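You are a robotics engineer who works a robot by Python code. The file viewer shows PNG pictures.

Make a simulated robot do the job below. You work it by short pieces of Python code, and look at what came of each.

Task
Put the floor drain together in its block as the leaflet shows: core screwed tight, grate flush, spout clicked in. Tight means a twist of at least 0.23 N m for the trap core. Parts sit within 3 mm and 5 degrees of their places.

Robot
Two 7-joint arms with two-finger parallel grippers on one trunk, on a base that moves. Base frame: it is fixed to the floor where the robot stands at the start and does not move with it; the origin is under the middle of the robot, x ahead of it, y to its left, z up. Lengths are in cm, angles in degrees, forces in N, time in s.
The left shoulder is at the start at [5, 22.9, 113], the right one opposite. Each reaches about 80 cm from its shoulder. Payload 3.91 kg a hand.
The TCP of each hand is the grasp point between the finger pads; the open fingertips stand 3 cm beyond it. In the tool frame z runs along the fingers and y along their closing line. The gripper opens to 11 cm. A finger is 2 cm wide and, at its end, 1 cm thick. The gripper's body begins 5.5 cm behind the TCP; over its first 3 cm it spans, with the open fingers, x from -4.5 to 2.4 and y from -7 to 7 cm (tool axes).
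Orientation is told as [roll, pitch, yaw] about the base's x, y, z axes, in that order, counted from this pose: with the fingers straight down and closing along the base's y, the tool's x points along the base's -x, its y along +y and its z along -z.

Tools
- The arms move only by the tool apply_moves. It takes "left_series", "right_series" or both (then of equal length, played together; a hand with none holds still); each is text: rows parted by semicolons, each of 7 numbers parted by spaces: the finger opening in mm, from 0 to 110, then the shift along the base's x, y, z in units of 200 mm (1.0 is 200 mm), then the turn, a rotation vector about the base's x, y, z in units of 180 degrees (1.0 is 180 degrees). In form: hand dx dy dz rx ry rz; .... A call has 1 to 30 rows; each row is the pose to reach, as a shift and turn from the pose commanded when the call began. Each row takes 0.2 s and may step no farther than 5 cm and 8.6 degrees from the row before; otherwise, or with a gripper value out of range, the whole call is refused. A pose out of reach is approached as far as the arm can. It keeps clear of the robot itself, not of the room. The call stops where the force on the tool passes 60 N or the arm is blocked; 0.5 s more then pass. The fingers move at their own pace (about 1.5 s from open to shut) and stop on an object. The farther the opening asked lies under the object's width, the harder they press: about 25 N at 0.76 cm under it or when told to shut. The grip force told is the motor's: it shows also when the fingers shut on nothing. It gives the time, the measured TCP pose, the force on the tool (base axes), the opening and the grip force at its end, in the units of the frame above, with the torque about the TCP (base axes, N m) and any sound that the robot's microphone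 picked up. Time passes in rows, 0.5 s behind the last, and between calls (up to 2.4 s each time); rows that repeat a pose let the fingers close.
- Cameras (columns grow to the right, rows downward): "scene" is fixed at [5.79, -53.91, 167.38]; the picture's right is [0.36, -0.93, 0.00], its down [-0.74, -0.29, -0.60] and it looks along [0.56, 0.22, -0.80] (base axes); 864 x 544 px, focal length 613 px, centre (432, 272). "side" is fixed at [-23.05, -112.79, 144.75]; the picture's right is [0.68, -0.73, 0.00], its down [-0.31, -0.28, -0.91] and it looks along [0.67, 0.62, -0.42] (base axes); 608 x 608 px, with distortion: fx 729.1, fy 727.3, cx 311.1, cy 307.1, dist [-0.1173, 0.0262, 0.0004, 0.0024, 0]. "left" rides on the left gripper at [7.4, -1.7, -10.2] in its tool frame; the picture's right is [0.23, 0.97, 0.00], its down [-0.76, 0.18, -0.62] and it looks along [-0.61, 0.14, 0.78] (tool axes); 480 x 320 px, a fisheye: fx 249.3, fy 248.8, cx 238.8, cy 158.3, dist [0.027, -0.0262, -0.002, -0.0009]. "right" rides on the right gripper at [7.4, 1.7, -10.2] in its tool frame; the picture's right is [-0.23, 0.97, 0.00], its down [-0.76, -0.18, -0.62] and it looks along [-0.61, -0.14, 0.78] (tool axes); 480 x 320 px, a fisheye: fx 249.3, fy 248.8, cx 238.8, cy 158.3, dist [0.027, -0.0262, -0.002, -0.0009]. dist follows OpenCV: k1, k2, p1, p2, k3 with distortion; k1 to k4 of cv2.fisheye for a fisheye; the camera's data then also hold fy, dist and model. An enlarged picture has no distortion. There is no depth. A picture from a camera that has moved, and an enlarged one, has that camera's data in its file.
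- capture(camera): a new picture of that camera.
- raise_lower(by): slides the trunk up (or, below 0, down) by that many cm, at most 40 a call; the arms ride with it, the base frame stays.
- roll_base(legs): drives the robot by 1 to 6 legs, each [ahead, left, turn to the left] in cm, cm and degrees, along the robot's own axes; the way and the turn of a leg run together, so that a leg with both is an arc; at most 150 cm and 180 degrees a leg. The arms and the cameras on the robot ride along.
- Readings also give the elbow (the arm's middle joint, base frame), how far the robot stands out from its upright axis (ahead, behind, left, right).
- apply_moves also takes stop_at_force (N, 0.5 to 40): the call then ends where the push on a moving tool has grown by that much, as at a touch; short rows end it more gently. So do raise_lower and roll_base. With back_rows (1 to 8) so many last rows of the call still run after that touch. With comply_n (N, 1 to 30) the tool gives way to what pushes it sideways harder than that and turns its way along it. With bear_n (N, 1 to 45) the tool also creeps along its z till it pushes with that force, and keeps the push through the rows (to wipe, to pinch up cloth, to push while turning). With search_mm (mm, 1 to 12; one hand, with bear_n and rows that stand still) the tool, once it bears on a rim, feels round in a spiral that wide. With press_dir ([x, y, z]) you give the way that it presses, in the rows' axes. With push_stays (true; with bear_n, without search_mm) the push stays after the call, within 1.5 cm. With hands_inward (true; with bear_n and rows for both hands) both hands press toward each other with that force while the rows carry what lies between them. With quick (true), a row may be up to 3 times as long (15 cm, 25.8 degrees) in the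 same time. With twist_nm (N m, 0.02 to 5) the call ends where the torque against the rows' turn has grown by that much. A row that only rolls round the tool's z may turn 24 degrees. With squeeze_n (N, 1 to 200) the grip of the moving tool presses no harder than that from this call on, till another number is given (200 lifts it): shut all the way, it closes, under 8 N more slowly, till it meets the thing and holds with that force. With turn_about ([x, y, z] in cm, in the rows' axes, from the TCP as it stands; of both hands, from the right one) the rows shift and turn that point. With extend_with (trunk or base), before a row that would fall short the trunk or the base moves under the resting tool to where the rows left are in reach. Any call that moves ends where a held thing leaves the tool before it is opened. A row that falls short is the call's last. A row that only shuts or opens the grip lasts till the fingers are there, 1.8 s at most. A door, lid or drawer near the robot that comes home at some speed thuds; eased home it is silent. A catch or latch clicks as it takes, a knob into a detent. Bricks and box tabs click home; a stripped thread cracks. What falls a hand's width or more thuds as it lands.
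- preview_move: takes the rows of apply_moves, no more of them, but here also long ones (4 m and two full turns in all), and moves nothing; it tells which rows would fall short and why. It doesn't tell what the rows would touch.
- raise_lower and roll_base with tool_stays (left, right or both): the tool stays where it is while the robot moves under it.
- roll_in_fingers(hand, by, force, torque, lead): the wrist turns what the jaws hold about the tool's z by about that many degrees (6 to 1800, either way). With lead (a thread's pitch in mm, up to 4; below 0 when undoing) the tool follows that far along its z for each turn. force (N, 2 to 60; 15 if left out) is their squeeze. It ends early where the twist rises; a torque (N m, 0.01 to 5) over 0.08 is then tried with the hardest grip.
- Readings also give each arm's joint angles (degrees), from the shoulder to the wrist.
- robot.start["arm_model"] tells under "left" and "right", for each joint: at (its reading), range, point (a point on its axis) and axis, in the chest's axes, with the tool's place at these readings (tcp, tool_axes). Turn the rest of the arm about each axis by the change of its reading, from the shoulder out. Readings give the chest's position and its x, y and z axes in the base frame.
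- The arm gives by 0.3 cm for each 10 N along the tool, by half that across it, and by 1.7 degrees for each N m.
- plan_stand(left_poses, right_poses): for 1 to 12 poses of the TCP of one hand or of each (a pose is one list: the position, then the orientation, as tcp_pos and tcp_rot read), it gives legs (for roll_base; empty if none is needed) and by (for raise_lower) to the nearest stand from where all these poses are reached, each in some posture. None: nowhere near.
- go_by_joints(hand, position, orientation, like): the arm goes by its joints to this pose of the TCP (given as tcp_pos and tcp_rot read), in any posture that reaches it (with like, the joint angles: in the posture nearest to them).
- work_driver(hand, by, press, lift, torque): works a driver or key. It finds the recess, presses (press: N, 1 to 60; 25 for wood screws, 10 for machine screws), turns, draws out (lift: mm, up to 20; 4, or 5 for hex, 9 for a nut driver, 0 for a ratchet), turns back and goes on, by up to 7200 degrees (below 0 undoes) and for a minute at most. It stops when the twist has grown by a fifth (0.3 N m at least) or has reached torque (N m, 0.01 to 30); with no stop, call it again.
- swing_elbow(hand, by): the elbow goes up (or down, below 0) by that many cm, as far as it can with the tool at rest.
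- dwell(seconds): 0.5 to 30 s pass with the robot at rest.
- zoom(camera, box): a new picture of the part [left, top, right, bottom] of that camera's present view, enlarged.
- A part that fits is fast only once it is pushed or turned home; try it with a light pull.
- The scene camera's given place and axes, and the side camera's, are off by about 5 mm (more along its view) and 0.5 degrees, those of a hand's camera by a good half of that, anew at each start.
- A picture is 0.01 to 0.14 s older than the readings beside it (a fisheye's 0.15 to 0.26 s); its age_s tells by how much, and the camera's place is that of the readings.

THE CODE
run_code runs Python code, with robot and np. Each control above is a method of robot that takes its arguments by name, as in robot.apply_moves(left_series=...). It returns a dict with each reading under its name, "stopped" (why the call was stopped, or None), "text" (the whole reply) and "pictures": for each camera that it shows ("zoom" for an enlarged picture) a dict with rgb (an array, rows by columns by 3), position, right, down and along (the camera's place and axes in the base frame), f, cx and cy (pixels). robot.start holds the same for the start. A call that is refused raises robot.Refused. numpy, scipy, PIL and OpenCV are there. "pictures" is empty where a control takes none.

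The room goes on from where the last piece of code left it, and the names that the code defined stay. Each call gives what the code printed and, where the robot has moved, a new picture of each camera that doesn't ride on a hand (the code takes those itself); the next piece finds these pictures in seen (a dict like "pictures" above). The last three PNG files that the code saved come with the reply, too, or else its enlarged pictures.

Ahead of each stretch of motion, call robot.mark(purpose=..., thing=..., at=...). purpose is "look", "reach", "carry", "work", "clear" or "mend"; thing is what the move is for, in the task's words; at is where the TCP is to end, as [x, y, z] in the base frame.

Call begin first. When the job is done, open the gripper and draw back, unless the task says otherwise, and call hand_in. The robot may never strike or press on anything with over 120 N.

Request:
begin()

```text
The code runs in /workdir/runs/start0.
t: 0.0
left_tcp_pos: [41.24, -6.0, 112.91]
left_tcp_rot: [0.1, 0.0, 0.0]
left_wrist_force: [0.2, -0.3, 0.1]
left_ft_torque: [0.0, -0.02, -0.02]
left_gripper_width: 11.01
left_finger_force: 0.1
left_joint angles: [116.7, 2.7, -88.7, 77.4, -64.4, 97.9, -103.1]
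left_elbow: [32.67, 22.59, 126.98]
right_tcp_pos: [27.9, -39.16, 112.99]
right_tcp_rot: [-0.1, -0.1, 0.0]
right_wrist_force: [-0.5, 0.8, 0.1]
right_ft_torque: [0.0, 0.01, 0.01]
right_gripper_width: 10.98
right_finger_force: 0.0
right_joint angles: [23.1, 100.6, 10.7, 120.3, -62.5, 113.1, -145.2]
right_elbow: [4.32, -53.32, 119.68]
trunk travel left (down, up): [-35.0, 15.3]
robot x, y, heading: [0.12, -0.04, 0.0]
stands out: [45.7, 29.5, 29.5, 60.0]
chest position: [0.02, -0.2, 112.96]
chest axes: [[1.0, 0.0, 0.0], [0.0, 1.0, 0.0], [0.0, 0.0, 1.0]]
at 0 s; pictures: scene, side
```

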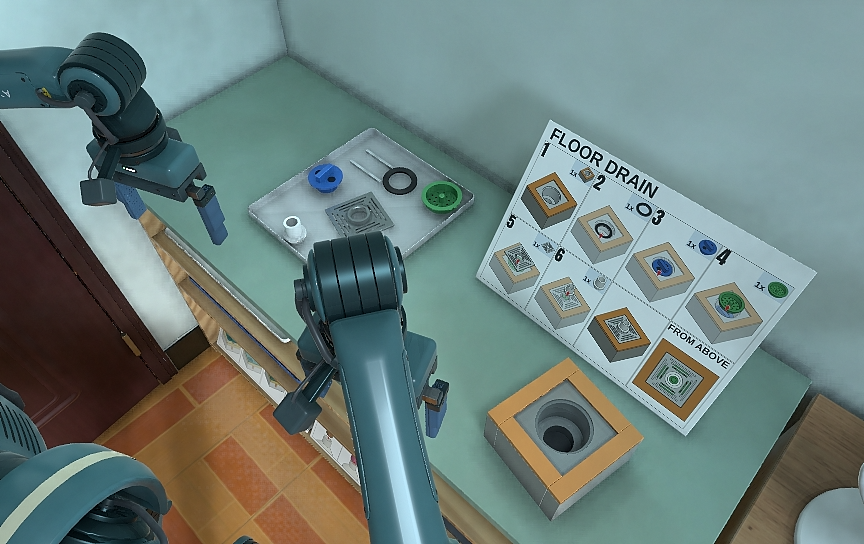

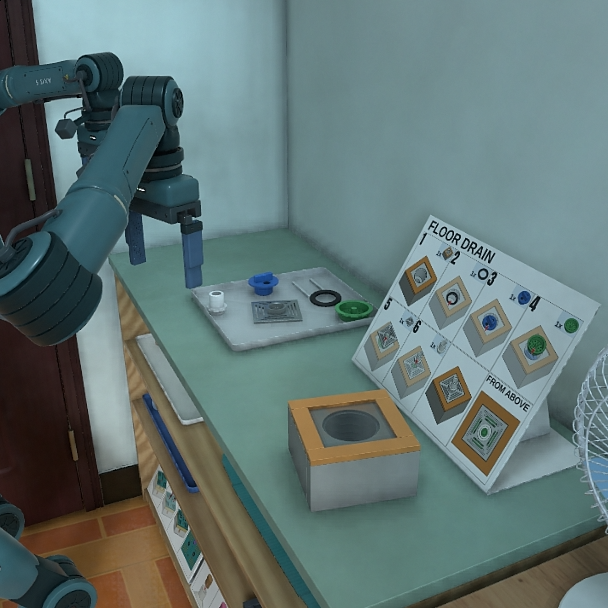

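```python
from PIL import Image
import os
def save(p,name):
    Image.fromarray(p['rgb']).save(name)
print(robot.start.keys())
print(robot.start['arm_model'])
for k,p in robot.start['pictures'].items():
    print(k,{a:b for a,b in p.items() if a!='rgb'})
z1=robot.zoom(camera='scene',box=[470,110,830,440])
z2=robot.zoom(camera='scene',box=[240,120,480,270])
z3=robot.zoom(camera='scene',box=[470,350,660,530])
for z in (z1,z2,z3):
    print({a:b for a,b in z['pictures']['zoom'].items() if a!='rgb'}, z['pictures']['zoom']['rgb'].shape)
```

```text
dict_keys(['stopped', 'text', 't', 'left_tcp_pos', 'left_tcp_rot', 'left_wrist_force', 'left_ft_torque', 'left_gripper_width', 'left_finger_force', 'left_joint angles', 'left_elbow', 'right_tcp_pos', 'right_tcp_rot', 'right_wrist_force', 'right_ft_torque', 'right_gripper_width', 'right_finger_force', 'right_joint angles', 'right_elbow', 'trunk travel left (down, up)', 'robot x, y, heading', 'stands out', 'chest position', 'chest axes', 'pictures', 'arm_model'])
{'left': {'at': [116.65, 2.68, -88.67, 77.42, -64.39, 97.92, -103.07], 'range': [[-66.0, 170.0], [-23.0, 147.0], [-147.0, 147.0], [2.0, 144.0], [-164.0, 164.0], [-115.0, 115.0], [-172.0, 172.0]], 'point': [[5.0, 16.46, 0.0], [5.0, 22.9, 0.0], [13.3, 23.34, 4.17], [32.74, 22.35, 13.97], [36.63, 13.62, 16.16], [41.22, -6.05, 18.98], [41.22, -6.06, 13.48]], 'axis': [[0.0, -1.0, 0.0], [-0.4486, 0.0, 0.8938], [-0.8928, -0.0468, -0.4481], [0.4494, -0.0231, -0.893], [-0.2251, 0.9645, -0.1383], [0.9738, 0.2273, 0.0001], [-0.0002, 0.0004, 1.0]], 'slides': [False, False, False, False, False, False, False], 'tcp': [41.22, -6.06, -0.02], 'tool_axes': [[-1.0, -0.0011, -0.0002], [-0.0011, 1.0, -0.0004], [0.0002, -0.0004, -1.0]]}, 'right': {'at': [23.07, 100.58, 10.7, 120.31, -62.48, 113.1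, -145.16], 'range': [[-66.0, 170.0], [-23.0, 147.0], [-147.0, 147.0], [2.0, 144.0], [-164.0, 164.0], [-115.0, 115.0], [-172.0, 172.0]], 'point': [[5.0, -16.46, 0.0], [5.0, -22.9, 0.0], [4.33, -32.04, 1.57], [4.44, -53.31, 6.34], [12.4, -49.92, 10.96], [27.8, -39.2, 18.95], [27.8, -39.2, 13.45]], 'axis': [[0.0, -1.0, 0.0], [-0.92, 0.0, -0.3918], [-0.0719, -0.983, 0.1689], [-0.5493, 0.1803, 0.8159], [0.755, 0.5256, 0.3922], [-0.5714, 0.8206, 0.0003], [-0.0003, 0.0001, -1.0]], 'slides': [False, False, False, False, False, False, False], 'tcp': [27.79, -39.2, -0.05], 'tool_axes': [[-1.0, -0.0002, 0.0003], [-0.0002, 1.0, 0.0001], [-0.0003, 0.0001, -1.0]]}}
scene {'position': array([  5.79, -53.91, 167.38]), 'right': array([ 0.361 , -0.9326,  0.    ]), 'down': array([-0.7435, -0.2878, -0.6036]), 'along': array([ 0.5629,  0.2179, -0.7973]), 'f': 613.0, 'cx': 432.0, 'cy': 272.0, 'age_s': 0.027}
right {'position': array([ 20.34, -37.52, 123.12]), 'right': array([0.2258, 0.9742, 0.    ]), 'down': array([ 0.7612, -0.1764,  0.6239]), 'along': array([ 0.6079, -0.1408, -0.7815]), 'f': 249.3, 'cx': 238.8, 'cy': 158.3, 'fy': 248.8, 'dist': array([ 0.027 , -0.0262, -0.002 , -0.0009]), 'model': 'fisheye', 'age_s': 0.256}
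left {'position': array([ 33.7 ,  -7.87, 123.22]), 'right': array([-0.2285,  0.9736, -0.0012]), 'down': array([0.7619, 0.1795, 0.6224]), 'along': array([ 0.6061,  0.1414, -0.7827]), 'f': 249.3, 'cx': 238.8, 'cy': 158.3, 'fy': 248.8, 'dist': array([ 0.027 , -0.0262, -0.002 , -0.0009]), 'model': 'fisheye', 'age_s': 0.175}
side {'position': array([ -23.05, -112.79,  144.75]), 'right': array([ 0.6798, -0.7334,  0.    ]), 'down': array([-0.3068, -0.2844, -0.9083]), 'along': array([ 0.6661,  0.6175, -0.4184]), 'f': 729.1, 'cx': 311.1, 'cy': 307.1, 'fy': 727.3, 'dist': array([-0.1173,  0.0262,  0.0004,  0.0024,  0.    ]), 'model': 'radial', 'age_s': 0.031}
{'position': array([  5.79, -53.91, 167.38]), 'right': array([ 0.361 , -0.9326,  0.    ]), 'down': array([-0.7435, -0.2878, -0.6036]), 'along': array([ 0.5629,  0.2179, -0.7973]), 'f': 1010.5, 'cx': 151.9, 'cy': 267.1, 'age_s': 0.027} (544, 864, 3)
{'position': array([  5.79, -53.91, 167.38]), 'right': array([ 0.361 , -0.9326,  0.    ]), 'down': array([-0.7435, -0.2878, -0.6036]), 'along': array([ 0.5629,  0.2179, -0.7973]), 'f': 2206.7, 'cx': 691.2, 'cy': 549.2, 'age_s': 0.027} (544, 864, 3)
{'position': array([  5.79, -53.91, 167.38]), 'right': array([ 0.361 , -0.9326,  0.    ]), 'down': array([-0.7435, -0.2878, -0.6036]), 'along': array([ 0.5629,  0.2179, -0.7973]), 'f': 1852.6, 'cx': 30.0, 'cy': -235.7, 'age_s': 0.027} (544, 864, 3)
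at 0 s; pictures: 002_zoom.png, 003_zoom.png, 004_zoom.png
```

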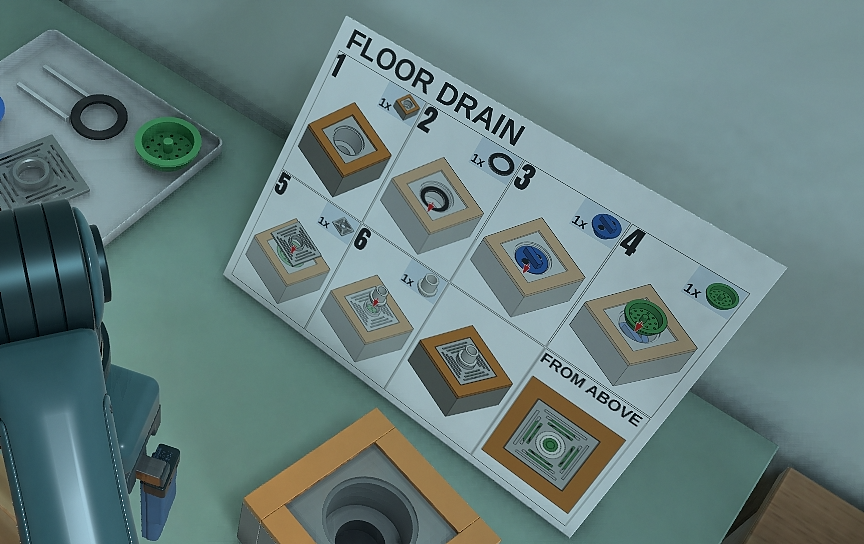

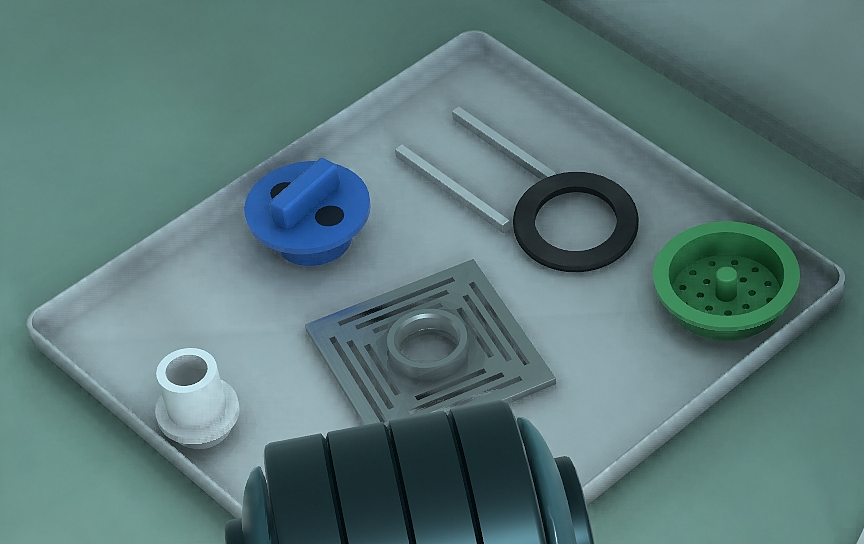

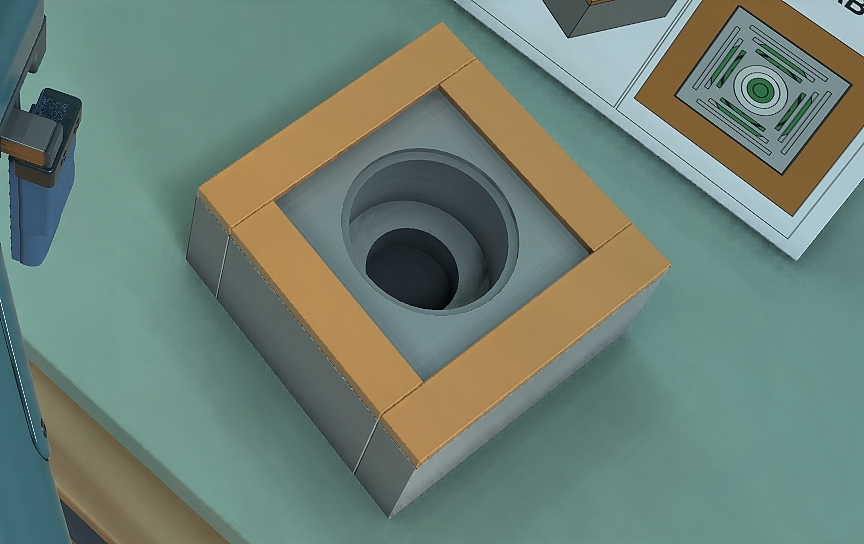

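```python
z1=robot.zoom(camera='scene',box=[510,140,660,270])
z2=robot.zoom(camera='scene',box=[620,215,800,355])
z3=robot.zoom(camera='scene',box=[480,220,660,370])
```

```text
at 0 s; pictures: 005_zoom.png, 006_zoom.png, 007_zoom.png
```

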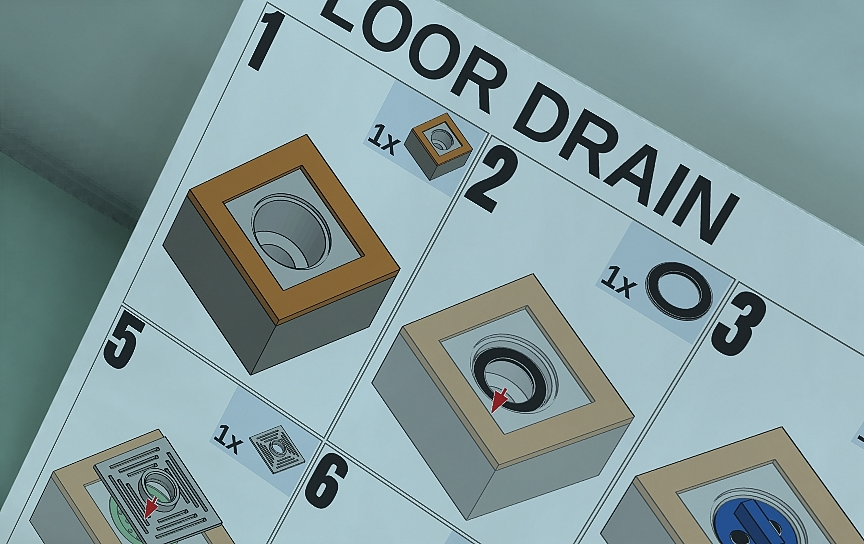

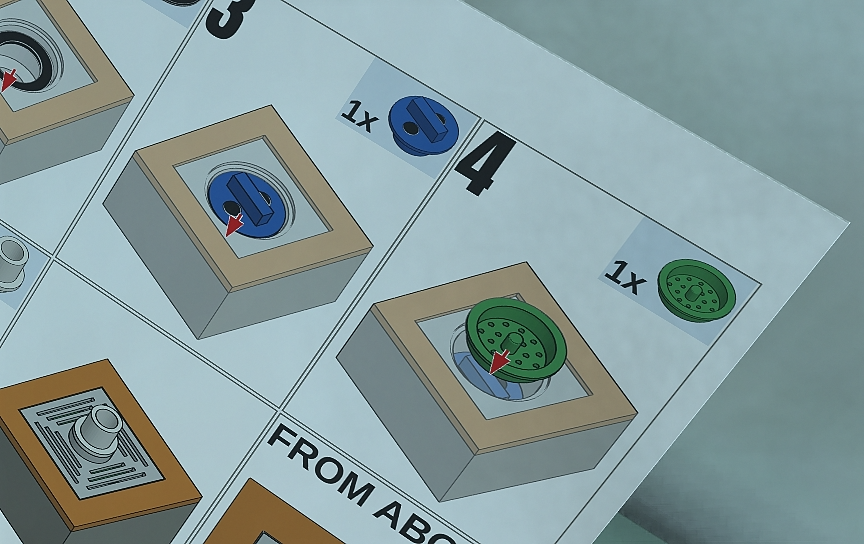

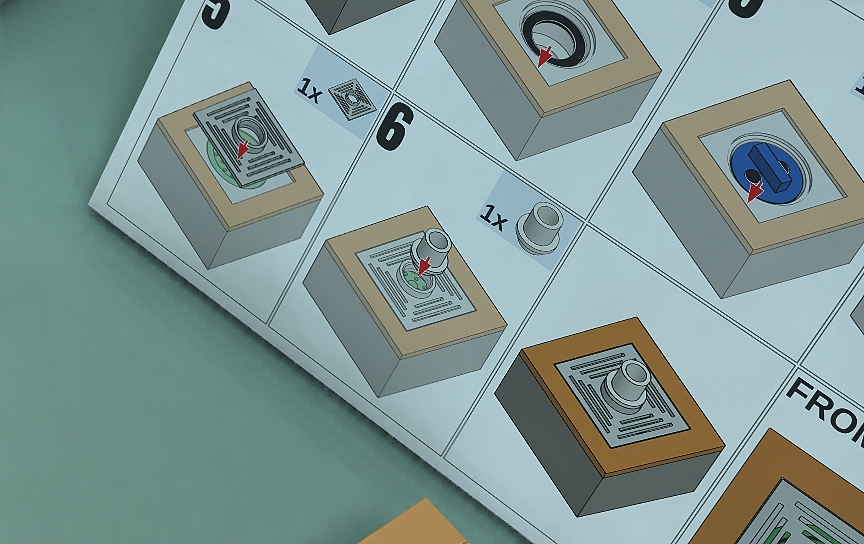

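```python
zs1=robot.zoom(camera='side',box=[190,220,380,410])
zs2=robot.zoom(camera='side',box=[350,220,600,480])
zs3=robot.zoom(camera='side',box=[270,360,440,530])
```

```text
at 0 s; pictures: 008_zoom.png, 009_zoom.png, 010_zoom.png
```

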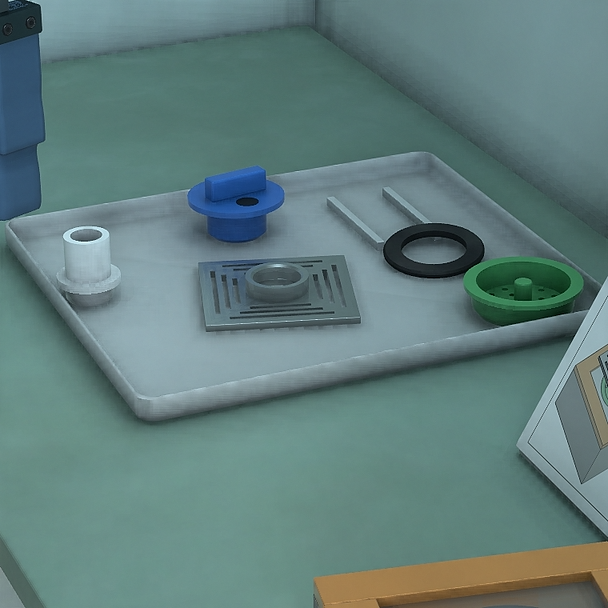

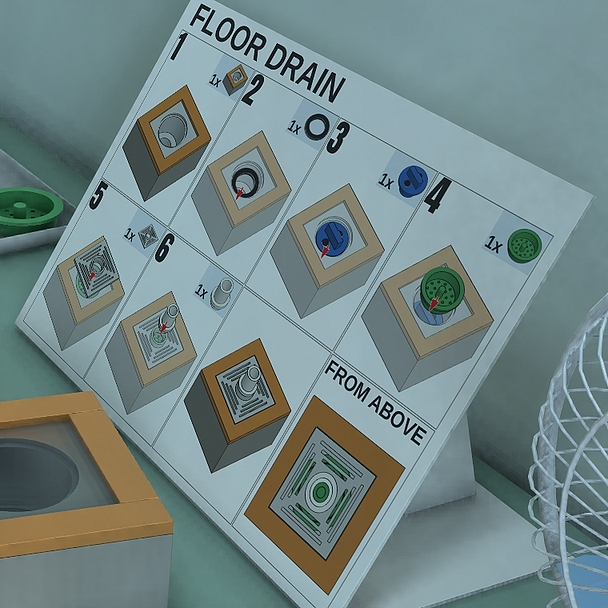

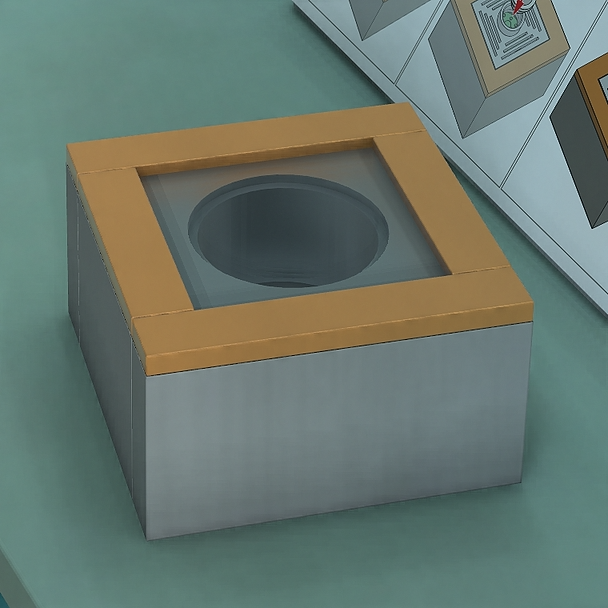

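```python
A1=robot.zoom(camera='scene',box=[340,140,484,230])
A2=robot.zoom(camera='side',box=[280,250,380,350])
A3=robot.zoom(camera='side',box=[200,250,305,350])
```

```text
at 0 s; pictures: 011_zoom.png, 012_zoom.png, 013_zoom.png
```

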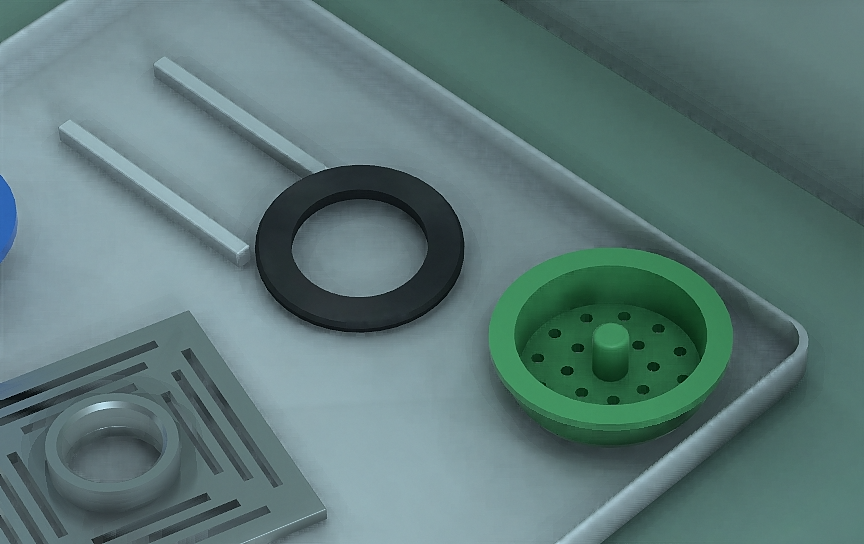

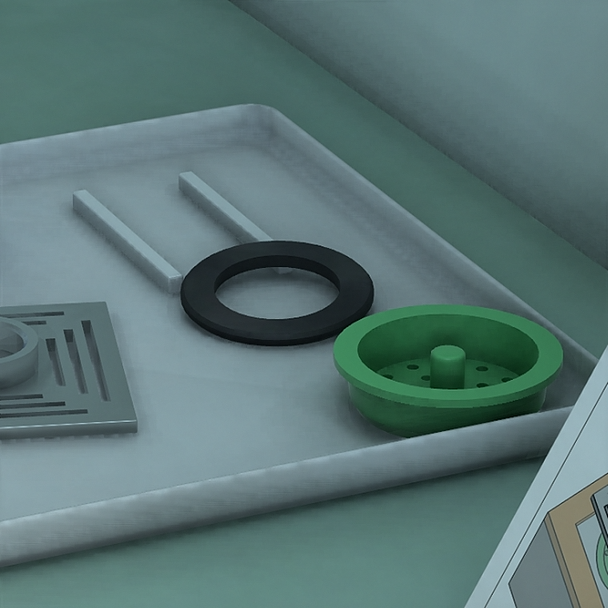

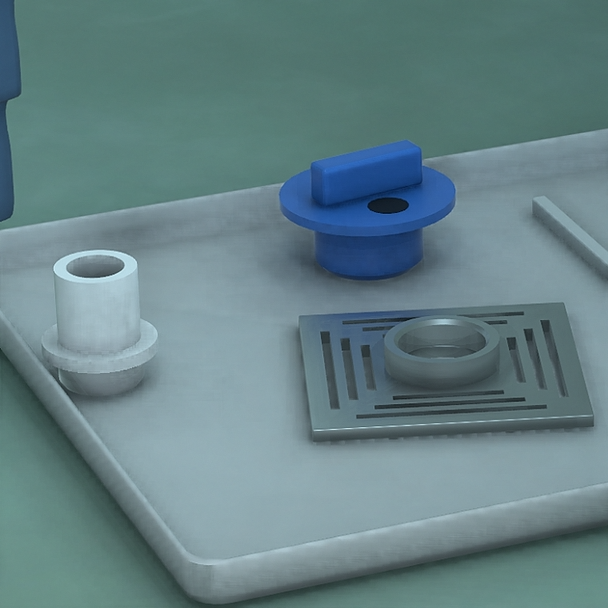

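```python
import cv2
from scipy.spatial.transform import Rotation as Rot
from scipy.optimize import least_squares
def P(z):
    return z['pictures']['zoom'] if 'pictures' in z else z
def ray(p,u,v):
    p=P(p)
    f=p['f']; fy=p.get('fy',f)
    if p.get('model')=='fisheye':
        K=np.array([[f,0,p['cx']],[0,fy,p['cy']],[0,0,1.]])
        x,y=cv2.fisheye.undistortPoints(np.array([[[u,v]]],float),K,np.array(p['dist'],float))[0,0]
    elif p.get('model')=='radial':
        K=np.array([[f,0,p['cx']],[0,fy,p['cy']],[0,0,1.]])
        x,y=cv2.undistortPoints(np.array([[[u,v]]],float),K,np.array(p['dist'],float))[0,0]
    else:
        x=(u-p['cx'])/f; y=(v-p['cy'])/fy
    d=x*np.array(p['right'])+y*np.array(p['down'])+np.array(p['along'])
    return np.array(p['position'],float), d/np.linalg.norm(d)
def proj(p,X):
    p=P(p); X=np.atleast_2d(X)
    R=np.array([p['right'],p['down'],p['along']])
    c=(X-np.array(p['position']))@R.T
    f=p['f']; fy=p.get('fy',f)
    K=np.array([[f,0,p['cx']],[0,fy,p['cy']],[0,0,1.]])
    if p.get('model')=='fisheye':
        uv,_=cv2.fisheye.projectPoints(c.reshape(-1,1,3).astype(float),np.zeros(3),np.zeros(3),K,np.array(p['dist'],float)); return uv.reshape(-1,2)
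    if p.get('model')=='radial':
        uv,_=cv2.projectPoints(c.reshape(-1,1,3).astype(float),np.zeros(3),np.zeros(3),K,np.array(p['dist'],float)); return uv.reshape(-1,2)
    return np.c_[c[:,0]/c[:,2]*f+p['cx'],c[:,1]/c[:,2]*fy+p['cy']]
def onz(p,u,v,z):
    o,d=ray(p,u,v); return o+d*(z-o[2])/d[2]
def tri(*obs):
    A=np.zeros((3,3));b=np.zeros(3);rs=[]
    for p,u,v in obs:
        o,d=ray(p,u,v);M=np.eye(3)-np.outer(d,d);A+=M;b+=M@o;rs.append((o,M))
    X=np.linalg.solve(A,b)
    return X,[round(float(np.linalg.norm(M@(X-o))),2) for o,M in rs]
np.set_printoptions(precision=2,suppress=True,linewidth=160)
B1=robot.zoom(camera='scene',box=[470,350,660,530])
B2=zs3
T1=robot.zoom(camera='scene',box=[240,120,480,270])
print('block corners')
for a,b in [((443,23),(408,103)),((198,189),(67,144)),((416,466),(146,358)),((670,265),(533,303)),((390,517),(148,540)),((440,85),(373,137)),((274,201),(135,168)),((423,382),(192,310)),((594,251),(452,274))]:
    print(tri((B1,*a),(B2,*b)))
print('bars')
for a,b in [((163,60),(185,174)),((68,123),(80,193)),((244,248),(176,277)),((610,333),(448,352)),((360,244),(277,288)),((190,312),(106,302)),((326,511),(137,421)),((611,335),(448,353))]:
    print(tri((A1,*a),(A2,*b)))
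print('core, spout')
for a,b in [((188,370),(96,265)),((329,216),(388,205)),((428,340),(441,337)),((306,325),(299,316))]:
    print(tri((T1,*a),(A3,*b)))
L0=robot.capture(camera='left');R0=robot.capture(camera='right')
Image.fromarray(L0['pictures']['left']['rgb']).resize((960,640),Image.LANCZOS).save('l.png')
Image.fromarray(R0['pictures']['right']['rgb']).resize((960,640),Image.LANCZOS).save('r.png')
```

```text
block corners
(array([ 54.52, -56.5 ,  87.31]), [0.28, 0.28])
(array([ 42.  , -48.06,  87.32]), [0.18, 0.18])
(array([ 33.46, -60.49,  87.33]), [0.16, 0.16])
(array([ 46.11, -68.93,  87.31]), [0.26, 0.26])
(array([ 33.64, -60.58,  78.86]), [0.28, 0.28])
(array([ 51.16, -57.18,  87.38]), [0.23, 0.23])
(array([ 42.62, -51.47,  87.37]), [0.25, 0.25])
(array([ 36.88, -59.83,  87.41]), [0.29, 0.29])
(array([ 45.48, -65.6 ,  87.39]), [0.28, 0.28])
bars
(array([93.07, -5.2 , 79.33]), [0.24, 0.24])
(array([89.02, -3.44, 79.27]), [0.22, 0.22])
(array([ 85.54, -11.71,  79.35]), [0.21, 0.21])
(array([ 85.  , -25.1 ,  80.72]), [0.23, 0.23])
(array([ 86.96, -15.38,  79.55]), [0.19, 0.19])
(array([ 82.28, -11.22,  79.24]), [0.17, 0.17])
(array([ 75.76, -18.96,  79.29]), [0.17, 0.17])
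(array([ 84.92, -25.16,  80.73]), [0.22, 0.22])
core, spout
(array([66.33, -2.93, 83.43]), [0.15, 0.15])
(array([80.44, -3.54, 81.63]), [0.14, 0.14])
(array([ 74.94, -12.01,  80.49]), [0.15, 0.15])
(array([74.52, -4.77, 79.25]), [0.16, 0.16])
at 0 s; pictures: l.png, r.png
```

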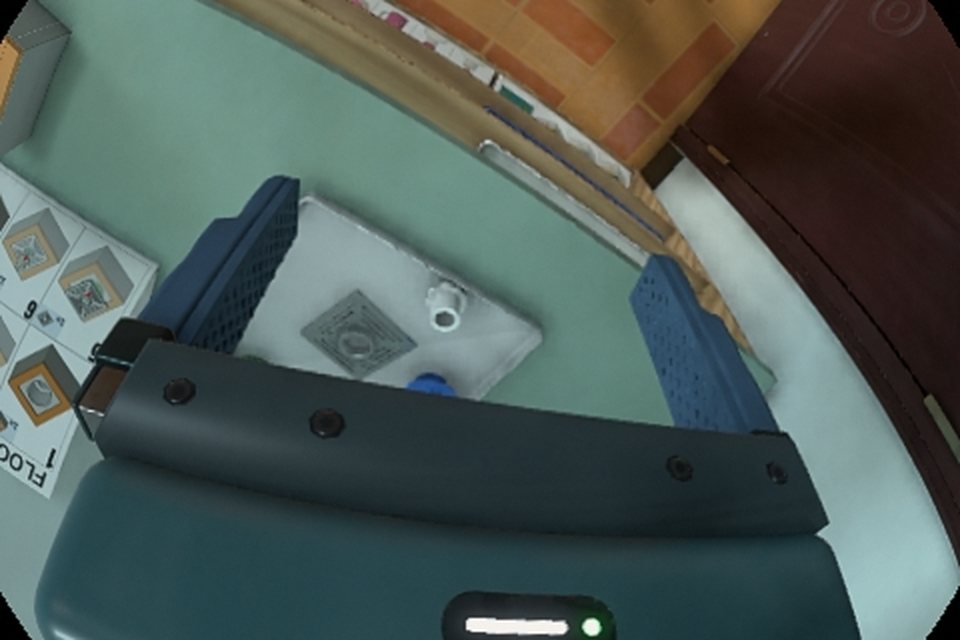

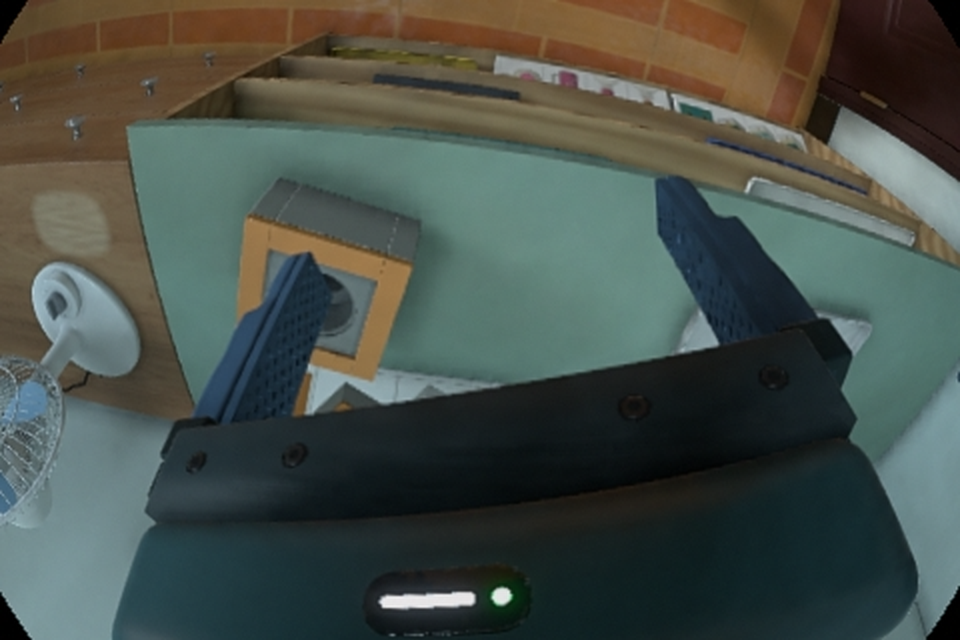

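```python
S=robot.start['pictures']['scene'];D=robot.start['pictures']['side']
for uv in [(145,205),(290,340),(440,480),(515,540),(287,55),(810,380),(740,490)]:
    print('scene',uv,onz(S,*uv,78.7))
for uv in [(110,256),(322,600),(287,229)]:
    print('side',uv,onz(D,*uv,78.7))
print('leaflet')
for a,b in [((550,121),(431,215)),((817,272),(601,305)),((686,435),(488,493)),((476,276),(352,360))]:
    print(tri((S,*a),(D,*b)))
print('tray')
for a,b in [((373,128),(322,268)),((249,209),(193,290))]:
    print(tri((S,*a),(D,*b)))
print(onz(S,474,196,80),onz(D,235,347,80))
print('fan',onz(D,600,590,76))
Z1=robot.zoom(camera='scene',box=[510,375,620,470])
Z2=robot.zoom(camera='side',box=[300,380,400,480])
Z3=robot.zoom(camera='scene',box=[270,155,410,250])
```

```text
scene (145, 205) [63.41 29.27 78.7 ]
scene (290, 340) [ 46.5  -12.66  78.7 ]
scene (440, 480) [ 33.69 -44.35  78.7 ]
scene (515, 540) [ 29.75 -56.77  78.7 ]
scene (287, 55) [118.34  28.2   78.7 ]
scene (810, 380) [ 70.02 -93.94  78.7 ]
scene (740, 490) [ 47.84 -84.85  78.7 ]
side (110, 256) [69.94 44.45 78.7 ]
side (322, 600) [ 22.9  -71.88  78.7 ]
side (287, 229) [116.3  25.7  78.7]
leaflet
(array([ 83.61, -43.4 , 105.34]), [0.13, 0.13])
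(array([ 66.82, -82.25, 105.37]), [0.32, 0.32])
(array([ 52.98, -76.32,  79.11]), [0.27, 0.27])
(array([ 69.94, -37.33,  78.95]), [0.28, 0.28])
tray
(array([98.9 , -3.81, 80.05]), [0.42, 0.42])
(array([68.97,  8.68, 79.9 ]), [0.07, 0.07])
[ 88.01 -30.97  80.  ] [ 56.88 -18.97  80.  ]
fan [ 48.94 -94.98  76.  ]
at 0 s; pictures: 018_zoom.png, 019_zoom.png, 020_zoom.png
```

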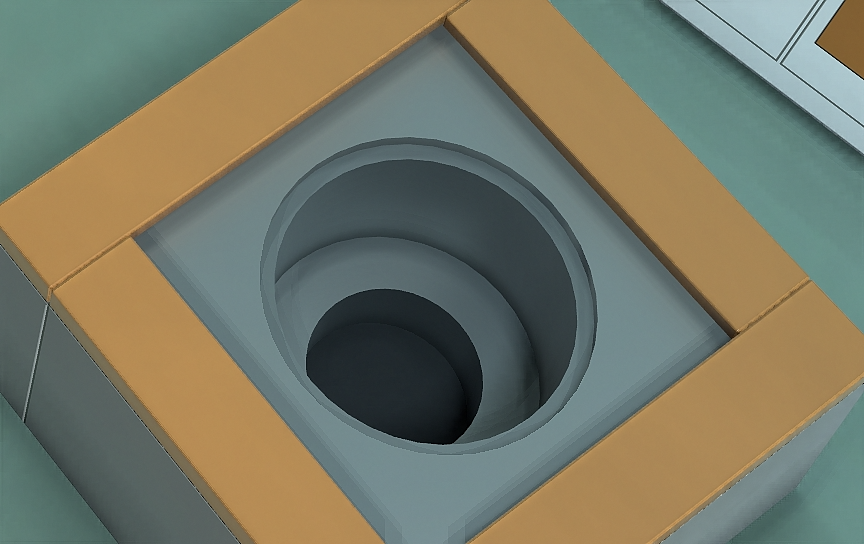

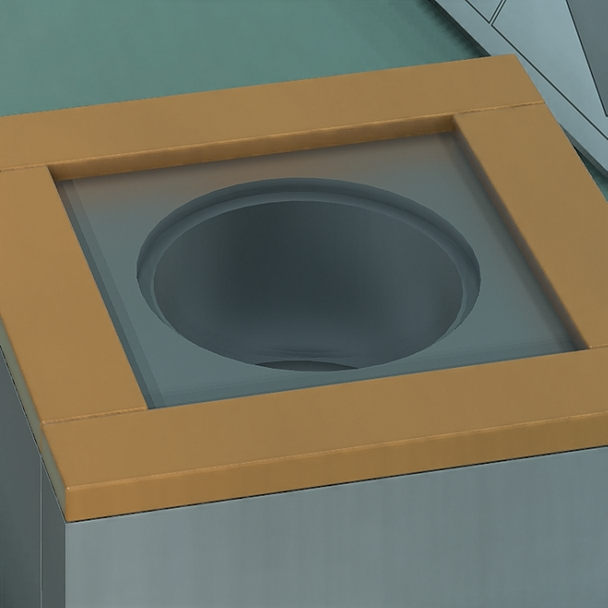

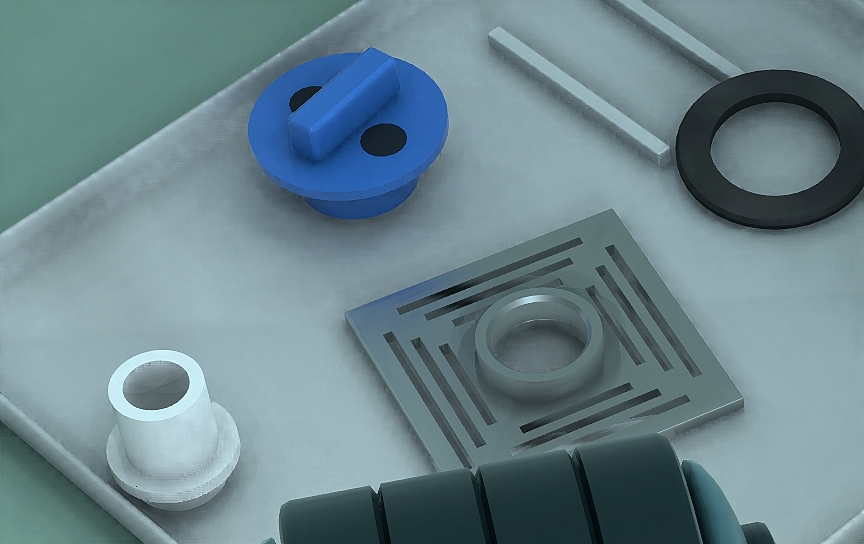

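```python
from scipy.ndimage import map_coordinates, gaussian_filter
def circ(c,r,n=(0,0,1),ang=None):
    n=np.array(n,float);n/=np.linalg.norm(n)
    a=np.cross([0,1,0],n);a/=np.linalg.norm(a);b=np.cross(n,a)
    t=np.linspace(0,2*np.pi,120,endpoint=False) if ang is None else np.radians(ang)
    return np.array(c)+r*(np.outer(np.cos(t),a)+np.outer(np.sin(t),b))
def fitc(p,pts,z):
    X=np.array([onz(p,u,v,z) for u,v in pts])[:,:2]
    A=np.c_[2*X,np.ones(len(X))];s=np.linalg.lstsq(A,(X**2).sum(1),rcond=None)[0]
    r=np.sqrt(s[2]+s[0]**2+s[1]**2)
    return np.r_[s[:2],z],round(2*r,2),round(float(np.std(np.linalg.norm(X-s[:2],axis=1))),3)
def overlay(p,curves,name,scale=1,crop=None):
    im=P(p)['rgb'].copy()
    if scale!=1: im=cv2.resize(im,None,fx=scale,fy=scale,interpolation=cv2.INTER_CUBIC)
    cols=[(255,0,0),(255,255,0),(0,255,255),(255,0,255),(0,255,0),(255,128,0)]
    for i,c in enumerate(curves):
        uv=(proj(p,c)+0.5)*scale-0.5
        for q in uv:
            if np.all(np.abs(q)<5000): cv2.circle(im,(int(round(q[0]*16)),int(round(q[1]*16))),14,cols[i%6],-1,cv2.LINE_AA,4)
    if crop: im=im[crop[1]*scale:crop[3]*scale,crop[0]*scale:crop[2]*scale]
    Image.fromarray(im).save(name)
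# recess floor depth
print(tri((Z1,444,17),(Z2,453,114)),tri((Z1,444,26),(Z2,453,131)))
reb=[(261,272),(405,137),(597,312),(450,454),(300,178),(540,195),(560,414),(320,400)]
for z in (86.7,86.8,86.9): print('rebate top',fitc(Z1,reb,z),fitc(Z2,[(137,268),(295,178),(481,280),(320,371),(190,200),(430,213),(200,346)],z))
bore=[(275,280),(408,159),(577,318),(445,444),(310,197),(520,205)]
for z in (86.4,86.5,86.6):print('bore',fitc(Z1,bore,z))
led=[(277,282),(320,249),(380,236),(450,255),(510,310),(540,385)]
hole=[(306,362),(330,311),(385,289),(440,306),(483,382),(470,424)]
bot=[(318,345),(370,322),(430,345),(468,410)]
for z in (81.5,82,82.3,82.6,83):print('ledge',fitc(Z1,led,z),fitc(Z1,hole,z))
for z in (79,79.5,80,80.5):print('bot',fitc(Z1,bot,z))
print('washer')
wo=[(256,243),(360,165),(464,243),(360,327),(290,185),(430,186)]
wi=[(292,245),(360,190),(428,243),(360,297)]
print(fitc(A1,wo,79.55),fitc(A1,wi,79.55))
print('basket',fitc(A1,[(489,333),(608,247),(733,333),(612,423)],80.9),fitc(A1,[(514,335),(608,265),(707,335),(612,405)],80.9))
print('basket side',fitc(A2,[(334,353),(448,305),(563,353),(448,401)],80.9))
print('post',fitc(A1,[(593,336),(610,323),(629,336),(611,349)],80.7), tri((A1,611,335),(A2,448,352)))
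print('core',fitc(Z3,[(248,128),(348,53),(448,120),(348,194)],81.63))
for a,b in [((372,47),(406,140)),((396,59),(421,150)),((289,118),(311,163)),((312,132),(324,174))]:
    print(tri((Z3,*a),(A3,*b)))
print('spout top',fitc(Z3,[(108,388),(160,350),(203,383),(152,423)],83.43),fitc(Z3,[(123,388),(158,362),(189,383),(154,410)],83.43))
print('boss',fitc(Z3,[(476,336),(538,287),(604,334),(540,385)],80.4),fitc(Z3,[(487,336),(538,295),(591,334),(540,375)],80.4))
```

```text
(array([ 51.21, -57.11,  87.32]), [0.22, 0.22]) (array([ 51.19, -57.18,  86.88]), [0.24, 0.24])
rebate top (array([ 44.41, -58.65,  86.7 ]), np.float64(8.07), 0.037) (array([ 43.95, -58.28,  86.7 ]), np.float64(8.01), 0.039)
rebate top (array([ 44.36, -58.64,  86.8 ]), np.float64(8.06), 0.037) (array([ 43.84, -58.37,  86.8 ]), np.float64(7.99), 0.039)
rebate top (array([ 44.31, -58.64,  86.9 ]), np.float64(8.05), 0.037) (array([ 43.72, -58.47,  86.9 ]), np.float64(7.98), 0.039)
bore (array([ 44.35, -58.63,  86.4 ]), np.float64(7.26), 0.017)
bore (array([ 44.31, -58.63,  86.5 ]), np.float64(7.25), 0.017)
bore (array([ 44.26, -58.62,  86.6 ]), np.float64(7.25), 0.017)
ledge (array([ 44.47, -58.65,  81.5 ]), np.float64(7.3), 0.029) (array([ 44.49, -58.67,  81.5 ]), np.float64(4.43), 0.02)
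ledge (array([ 44.24, -58.63,  82.  ]), np.float64(7.26), 0.029) (array([ 44.26, -58.65,  82.  ]), np.float64(4.41), 0.02)
ledge (array([ 44.11, -58.61,  82.3 ]), np.float64(7.23), 0.029) (array([ 44.13, -58.63,  82.3 ]), np.float64(4.39), 0.02)
ledge (array([ 43.97, -58.59,  82.6 ]), np.float64(7.2), 0.029) (array([ 43.99, -58.61,  82.6 ]), np.float64(4.38), 0.02)
ledge (array([ 43.79, -58.57,  83.  ]), np.float64(7.17), 0.029) (array([ 43.81, -58.59,  83.  ]), np.float64(4.36), 0.02)
bot (array([ 44.63, -58.72,  79.  ]), np.float64(4.41), 0.028)
bot (array([ 44.41, -58.69,  79.5 ]), np.float64(4.39), 0.027)
bot (array([ 44.19, -58.66,  80.  ]), np.float64(4.36), 0.027)
bot (array([ 43.97, -58.64,  80.5 ]), np.float64(4.34), 0.027)
washer
(array([ 87.16, -15.42,  79.55]), np.float64(7.41), 0.15) (array([ 87.24, -15.43,  79.55]), np.float64(4.86), 0.131)
basket (array([ 85.1 , -25.27,  80.9 ]), np.float64(7.95), 0.002) (array([ 85.07, -25.27,  80.9 ]), np.float64(6.3), 0.008)
basket side (array([ 84.38, -25.37,  80.9 ]), np.float64(7.89), 0.002)
post (array([ 85.17, -25.25,  80.7 ]), np.float64(1.18), 0.0) (array([ 84.88, -25.18,  80.78]), [0.22, 0.22])
core (array([80.93, -2.07, 81.63]), np.float64(6.96), 0.021)
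(array([82.98, -2.03, 83.2 ]), [0.18, 0.18])
(array([82.84, -3.02, 83.09]), [0.18, 0.18])
(array([78.88, -0.96, 83.14]), [0.16, 0.16])
(array([78.66, -1.93, 83.03]), [0.17, 0.17])
spout top (array([66.4 , -2.92, 83.43]), np.float64(3.07), 0.027) (array([66.42, -2.93, 83.43]), np.float64(2.07), 0.009)
boss (array([ 75.24, -11.98,  80.4 ]), np.float64(4.37), 0.043) (array([ 75.26, -11.94,  80.4 ]), np.float64(3.56), 0.04)
at 0 s; pictures: none, as the robot has not moved
```

```python
def edge_refine(p,X,width=5,sign=None,sig=1.0,chan=None):
    # for a closed/open 3D curve X, find the strongest edge along image normals
    p=P(p); g=p['rgb'].astype(float)
    g=g.mean(2) if chan is None else g@np.array(chan,float)
    g=gaussian_filter(g,sig)
    uv=proj(p,X); t=np.gradient(uv,axis=0); t/=np.linalg.norm(t,axis=1)[:,None]
    n=np.c_[t[:,1],-t[:,0]]
    s=np.arange(-width,width+.01,0.25); out=[];st=[]
    for q,m in zip(uv,n):
        pts=q+np.outer(s,m); v=map_coordinates(g,[pts[:,1],pts[:,0]],order=1,mode='nearest')
        d=np.gradient(v,s); d=np.abs(d) if sign is None else d*sign
        i=np.argmax(d); out.append(pts[i]); st.append(d[i])
    return np.array(out),n,np.array(st)
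def mask_contours(p,mask):
    cs,h=cv2.findContours(mask.astype(np.uint8),cv2.RETR_CCOMP,cv2.CHAIN_APPROX_NONE)
    return sorted([c[:,0,:].astype(float) for c in cs],key=lambda c:-len(c))
def sil_res(p,pts,c,n,r,th,outer):
    # residual (cm) of silhouette points of a short cylinder, top centre c
    n=n/np.linalg.norm(n);res=[]
    o=np.array(P(p)['position']); d=np.array([ray(p,*q)[1] for q in pts])
    rr=[]
    for cc in (c,c-n*th):
        t=((cc-o)@n)/(d@n); X=o+d*t[:,None]; rr.append(np.linalg.norm(X-cc,axis=1))
    rr=np.array(rr)
    return (rr.min(0)-r) if outer else (rr.max(0)-r)
def washer_pts(p,thr=55):
    g=gaussian_filter(P(p)['rgb'].astype(float).max(2),1)
    cs=mask_contours(p,g<thr)
    return cs
for p in (A1,A2):
    cs=washer_pts(p,62); print([(len(c),c.mean(0)) for c in cs[:5]])
Fz=robot.zoom(camera='side',box=[115,185,225,295])
Bz=robot.zoom(camera='side',box=[0,450,158,608])
Fz2=robot.zoom(camera='scene',box=[90,160,250,260])
poses=[[87,-15.4,82,0,0,0],[80.9,-2.1,85,0,0,0],[85,-25.2,83,0,0,0],[75.1,-12,82,0,0,0],[66.4,-2.9,85,0,0,0],[44.2,-58.6,85,0,0,0],[44.2,-58.6,98,0,0,0]]
print(robot.plan_stand(right_poses=poses)['text'])
```

```text
[(537, array([359.32, 248.79])), (332, array([358.62, 248.88])), (235, array([642.16, 436.16])), (154, array([678.44, 324.81])), (116, array([762.6 , 413.84]))]
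[(699, array([376.7 , 490.46])), (445, array([276.38, 294.18])), (417, array([459.86, 417.6 ])), (332, array([278.43, 289.87])), (106, array([505.9 , 362.58]))]
legs: [[15.0, -7.5, 0.0], [0.0, 0.0, 60.0]]
by: -10.0
at 0 s; pictures: scene, side, 021_zoom.png, 022_zoom.png, 023_zoom.png
```

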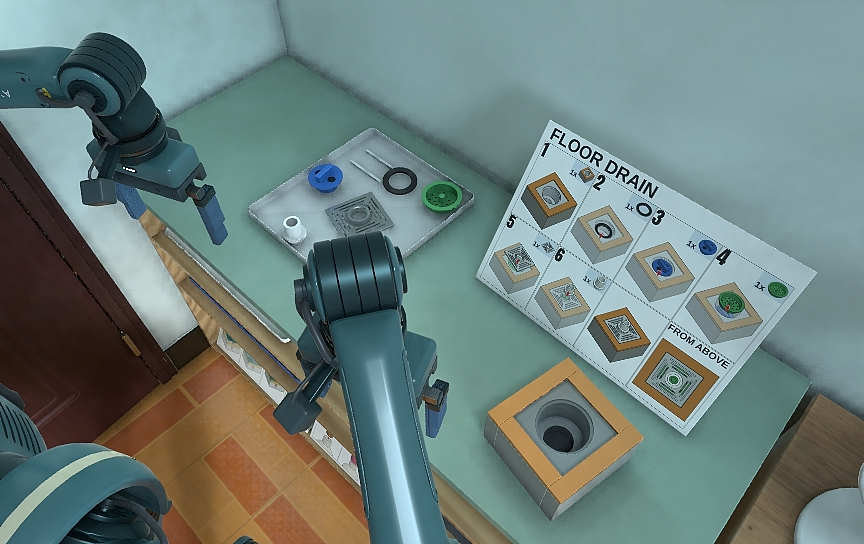

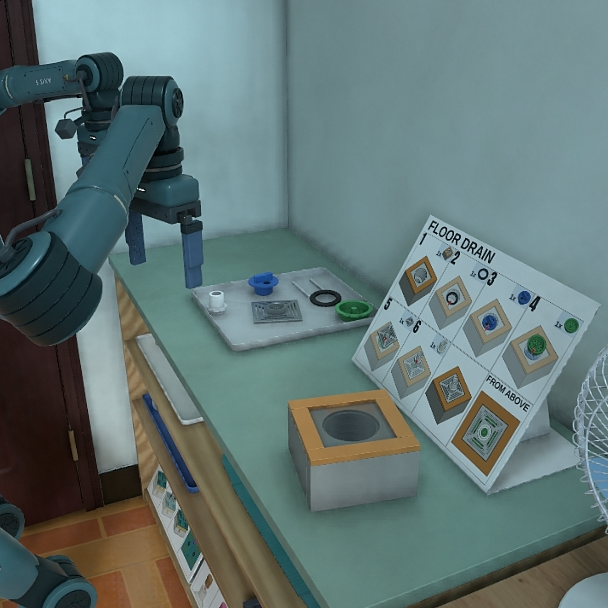

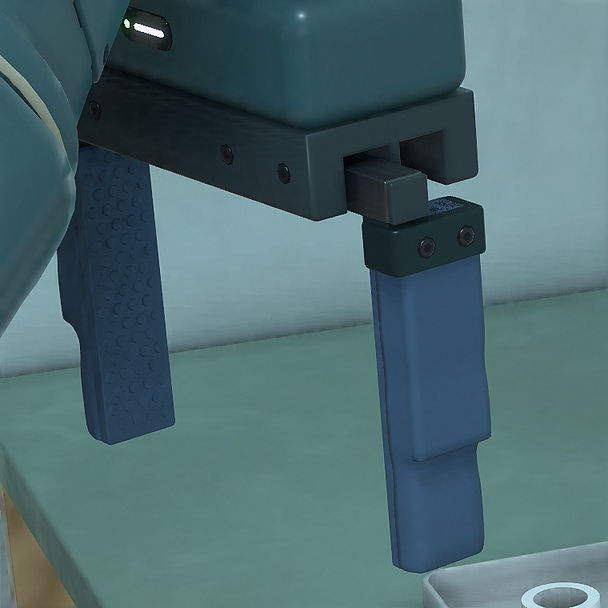

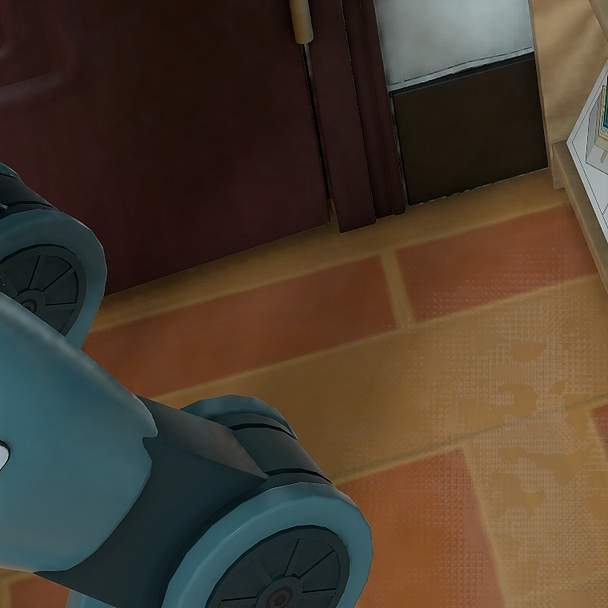

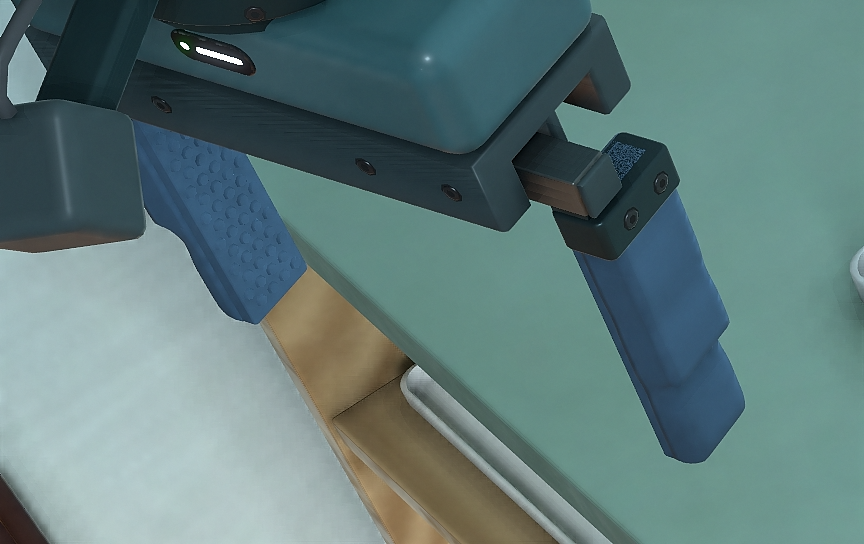

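```python
c1=washer_pts(A1,62); c2=washer_pts(A2,62)
def fitw(p,co,ci,x0):
    def f(x):
        n=np.array([x[3],x[4],1.]);c=np.array([x[0],x[1],79.55])
        return np.r_[sil_res(p,co[::4],c,n,x[5],x[2],True),sil_res(p,ci[::4],c,n,x[6],x[2],False)]
    r=least_squares(f,x0,loss='soft_l1',f_scale=0.02);return r.x,np.median(np.abs(r.fun))
np.set_printoptions(precision=3)
print(fitw(A1,c1[0],c1[1],[87.2,-15.4,.4,0,0,3.5,2.3]))
print(fitw(A2,c2[1],c2[3],[86.7,-15.4,.4,0,0,3.5,2.3]))
print('wheel',onz(Bz,282,598,8.5),onz(Bz,30,305,8.5), onz(Bz,372,545,11))
print('cabinet foot',onz(Bz,553,186,0),onz(Bz,565,188,0),onz(Bz,607,310,0),onz(Bz,405,208,0),onz(Bz,548,168,0))
# finger profile: right hand's -y finger, on plane x = tcp_x-1
def onplane(p,u,v,n,d0):
    o,d=ray(p,u,v);n=np.array(n,float);return o+d*(d0-n@o)/(n@d)
tcp=np.array(robot.start['right_tcp_pos'])
for uv in [(392,565),(420,572),(424,540),(412,462),(370,268),(400,277)]:
    print(uv,onplane(Fz,*uv,(1,0,0),tcp[0]-1)-tcp)
for uv in [(108,444),(95,438),(87,425),(80,370),(78,335),(62,317),(58,250)]:
    print(uv,onplane(Fz,*uv,(1,0,0),tcp[0]-1)-tcp)
for uv in [(174,424),(150,170),(480,565),(483,530),(478,445),(491,437),(481,260)]:
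    print(uv,onplane(Fz,*uv,(1,0,0),tcp[0]+1)-tcp)
AM=robot.start['arm_model']
def fk(hand,q,full=False):
    m=AM[hand];R=np.eye(3);t=np.zeros(3);pts=[]
    for i in range(7):
        a=np.array(m['axis'][i]);a=a/np.linalg.norm(a);p=np.array(m['point'][i])
        pts.append(R@p+t)
        Ri=Rot.from_rotvec(a*np.radians(q[i]-m['at'][i])).as_matrix()
        t=R@(p-Ri@p)+t;R=R@Ri
    pos=R@np.array(m['tcp'])+t;ax=R@np.array(m['tool_axes']).T
    return (pos,ax,np.array(pts)) if full else (pos,ax)
R0m=np.diag([-1.,1,-1])
def rpy2R(r): return Rot.from_euler('xyz',r,degrees=True).as_matrix()@R0m
def R2rpy(R): return Rot.from_matrix(R@R0m).as_euler('xyz',degrees=True)
def ik(hand,pos,R,q0,w=0.002):
    lo,hi=np.array(AM[hand]['range']).T
    def f(q):
        p,a=fk(hand,q);return np.r_[p-pos,Rot.from_matrix(a@R.T).as_rotvec()*30,w*(q-q0)]
    r=least_squares(f,np.clip(q0,lo+1.1,hi-1.1),bounds=(lo+1,hi-1));return r.x,np.linalg.norm(r.fun[:6])
pts=fk('right',AM['right']['at'],True)[2];print(np.linalg.norm(pts[3]-pts[1]),np.linalg.norm(pts[5]-pts[3]))
print(max(np.linalg.norm(fk('right',[23,100,10,e,-62,113,0],True)[2][5]-pts[1]) for e in range(2,30)))
```

```text
(array([ 87.155, -15.428,   0.367,  -0.074,  -0.051,   3.494,   2.323]), np.float64(0.011241580654138827))
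(array([ 86.559, -15.484,   0.312,  -0.099,  -0.063,   3.463,   2.157]), np.float64(0.030498653300605305))
wheel [28.329 12.602  8.5  ] [29.741 50.842  8.5  ] [33.636  9.868 11.   ]
cabinet foot [69.552 42.543  0.   ] [70.089 41.591  0.   ] [63.756 27.083  0.   ] [59.558 49.268  0.   ] [70.622 44.78   0.   ]
(392, 565) [-1.    -6.126 -3.571]
(420, 572) [-1.    -7.152 -3.444]
(424, 540) [-1.    -7.389 -2.592]
(412, 462) [-1.    -7.164 -0.767]
(370, 268) [-1.    -6.178  3.559]
(400, 277) [-1.    -7.235  3.598]
(108, 444) [-1.     5.001 -3.58 ]
(95, 438) [-1.     5.549 -3.568]
(87, 425) [-1.     5.842 -3.302]
(80, 370) [-1.     5.878 -1.87 ]
(78, 335) [-1.     5.793 -0.941]
(62, 317) [-1.     6.413 -0.627]
(58, 250) [-1.     6.253  1.128]
(174, 424) [ 1.     5.087 -3.644]
(150, 170) [1.    5.002 2.951]
(480, 565) [ 1.    -6.779 -4.009]
(483, 530) [ 1.    -6.978 -3.077]
(478, 445) [ 1.    -7.007 -0.978]
(491, 437) [ 1.    -7.498 -0.653]
(481, 260) [ 1.    -7.56   3.565]
31.06891211484561 30.063163506191426
61.131507316181505
at 0 s; pictures: none, as the robot has not moved
```

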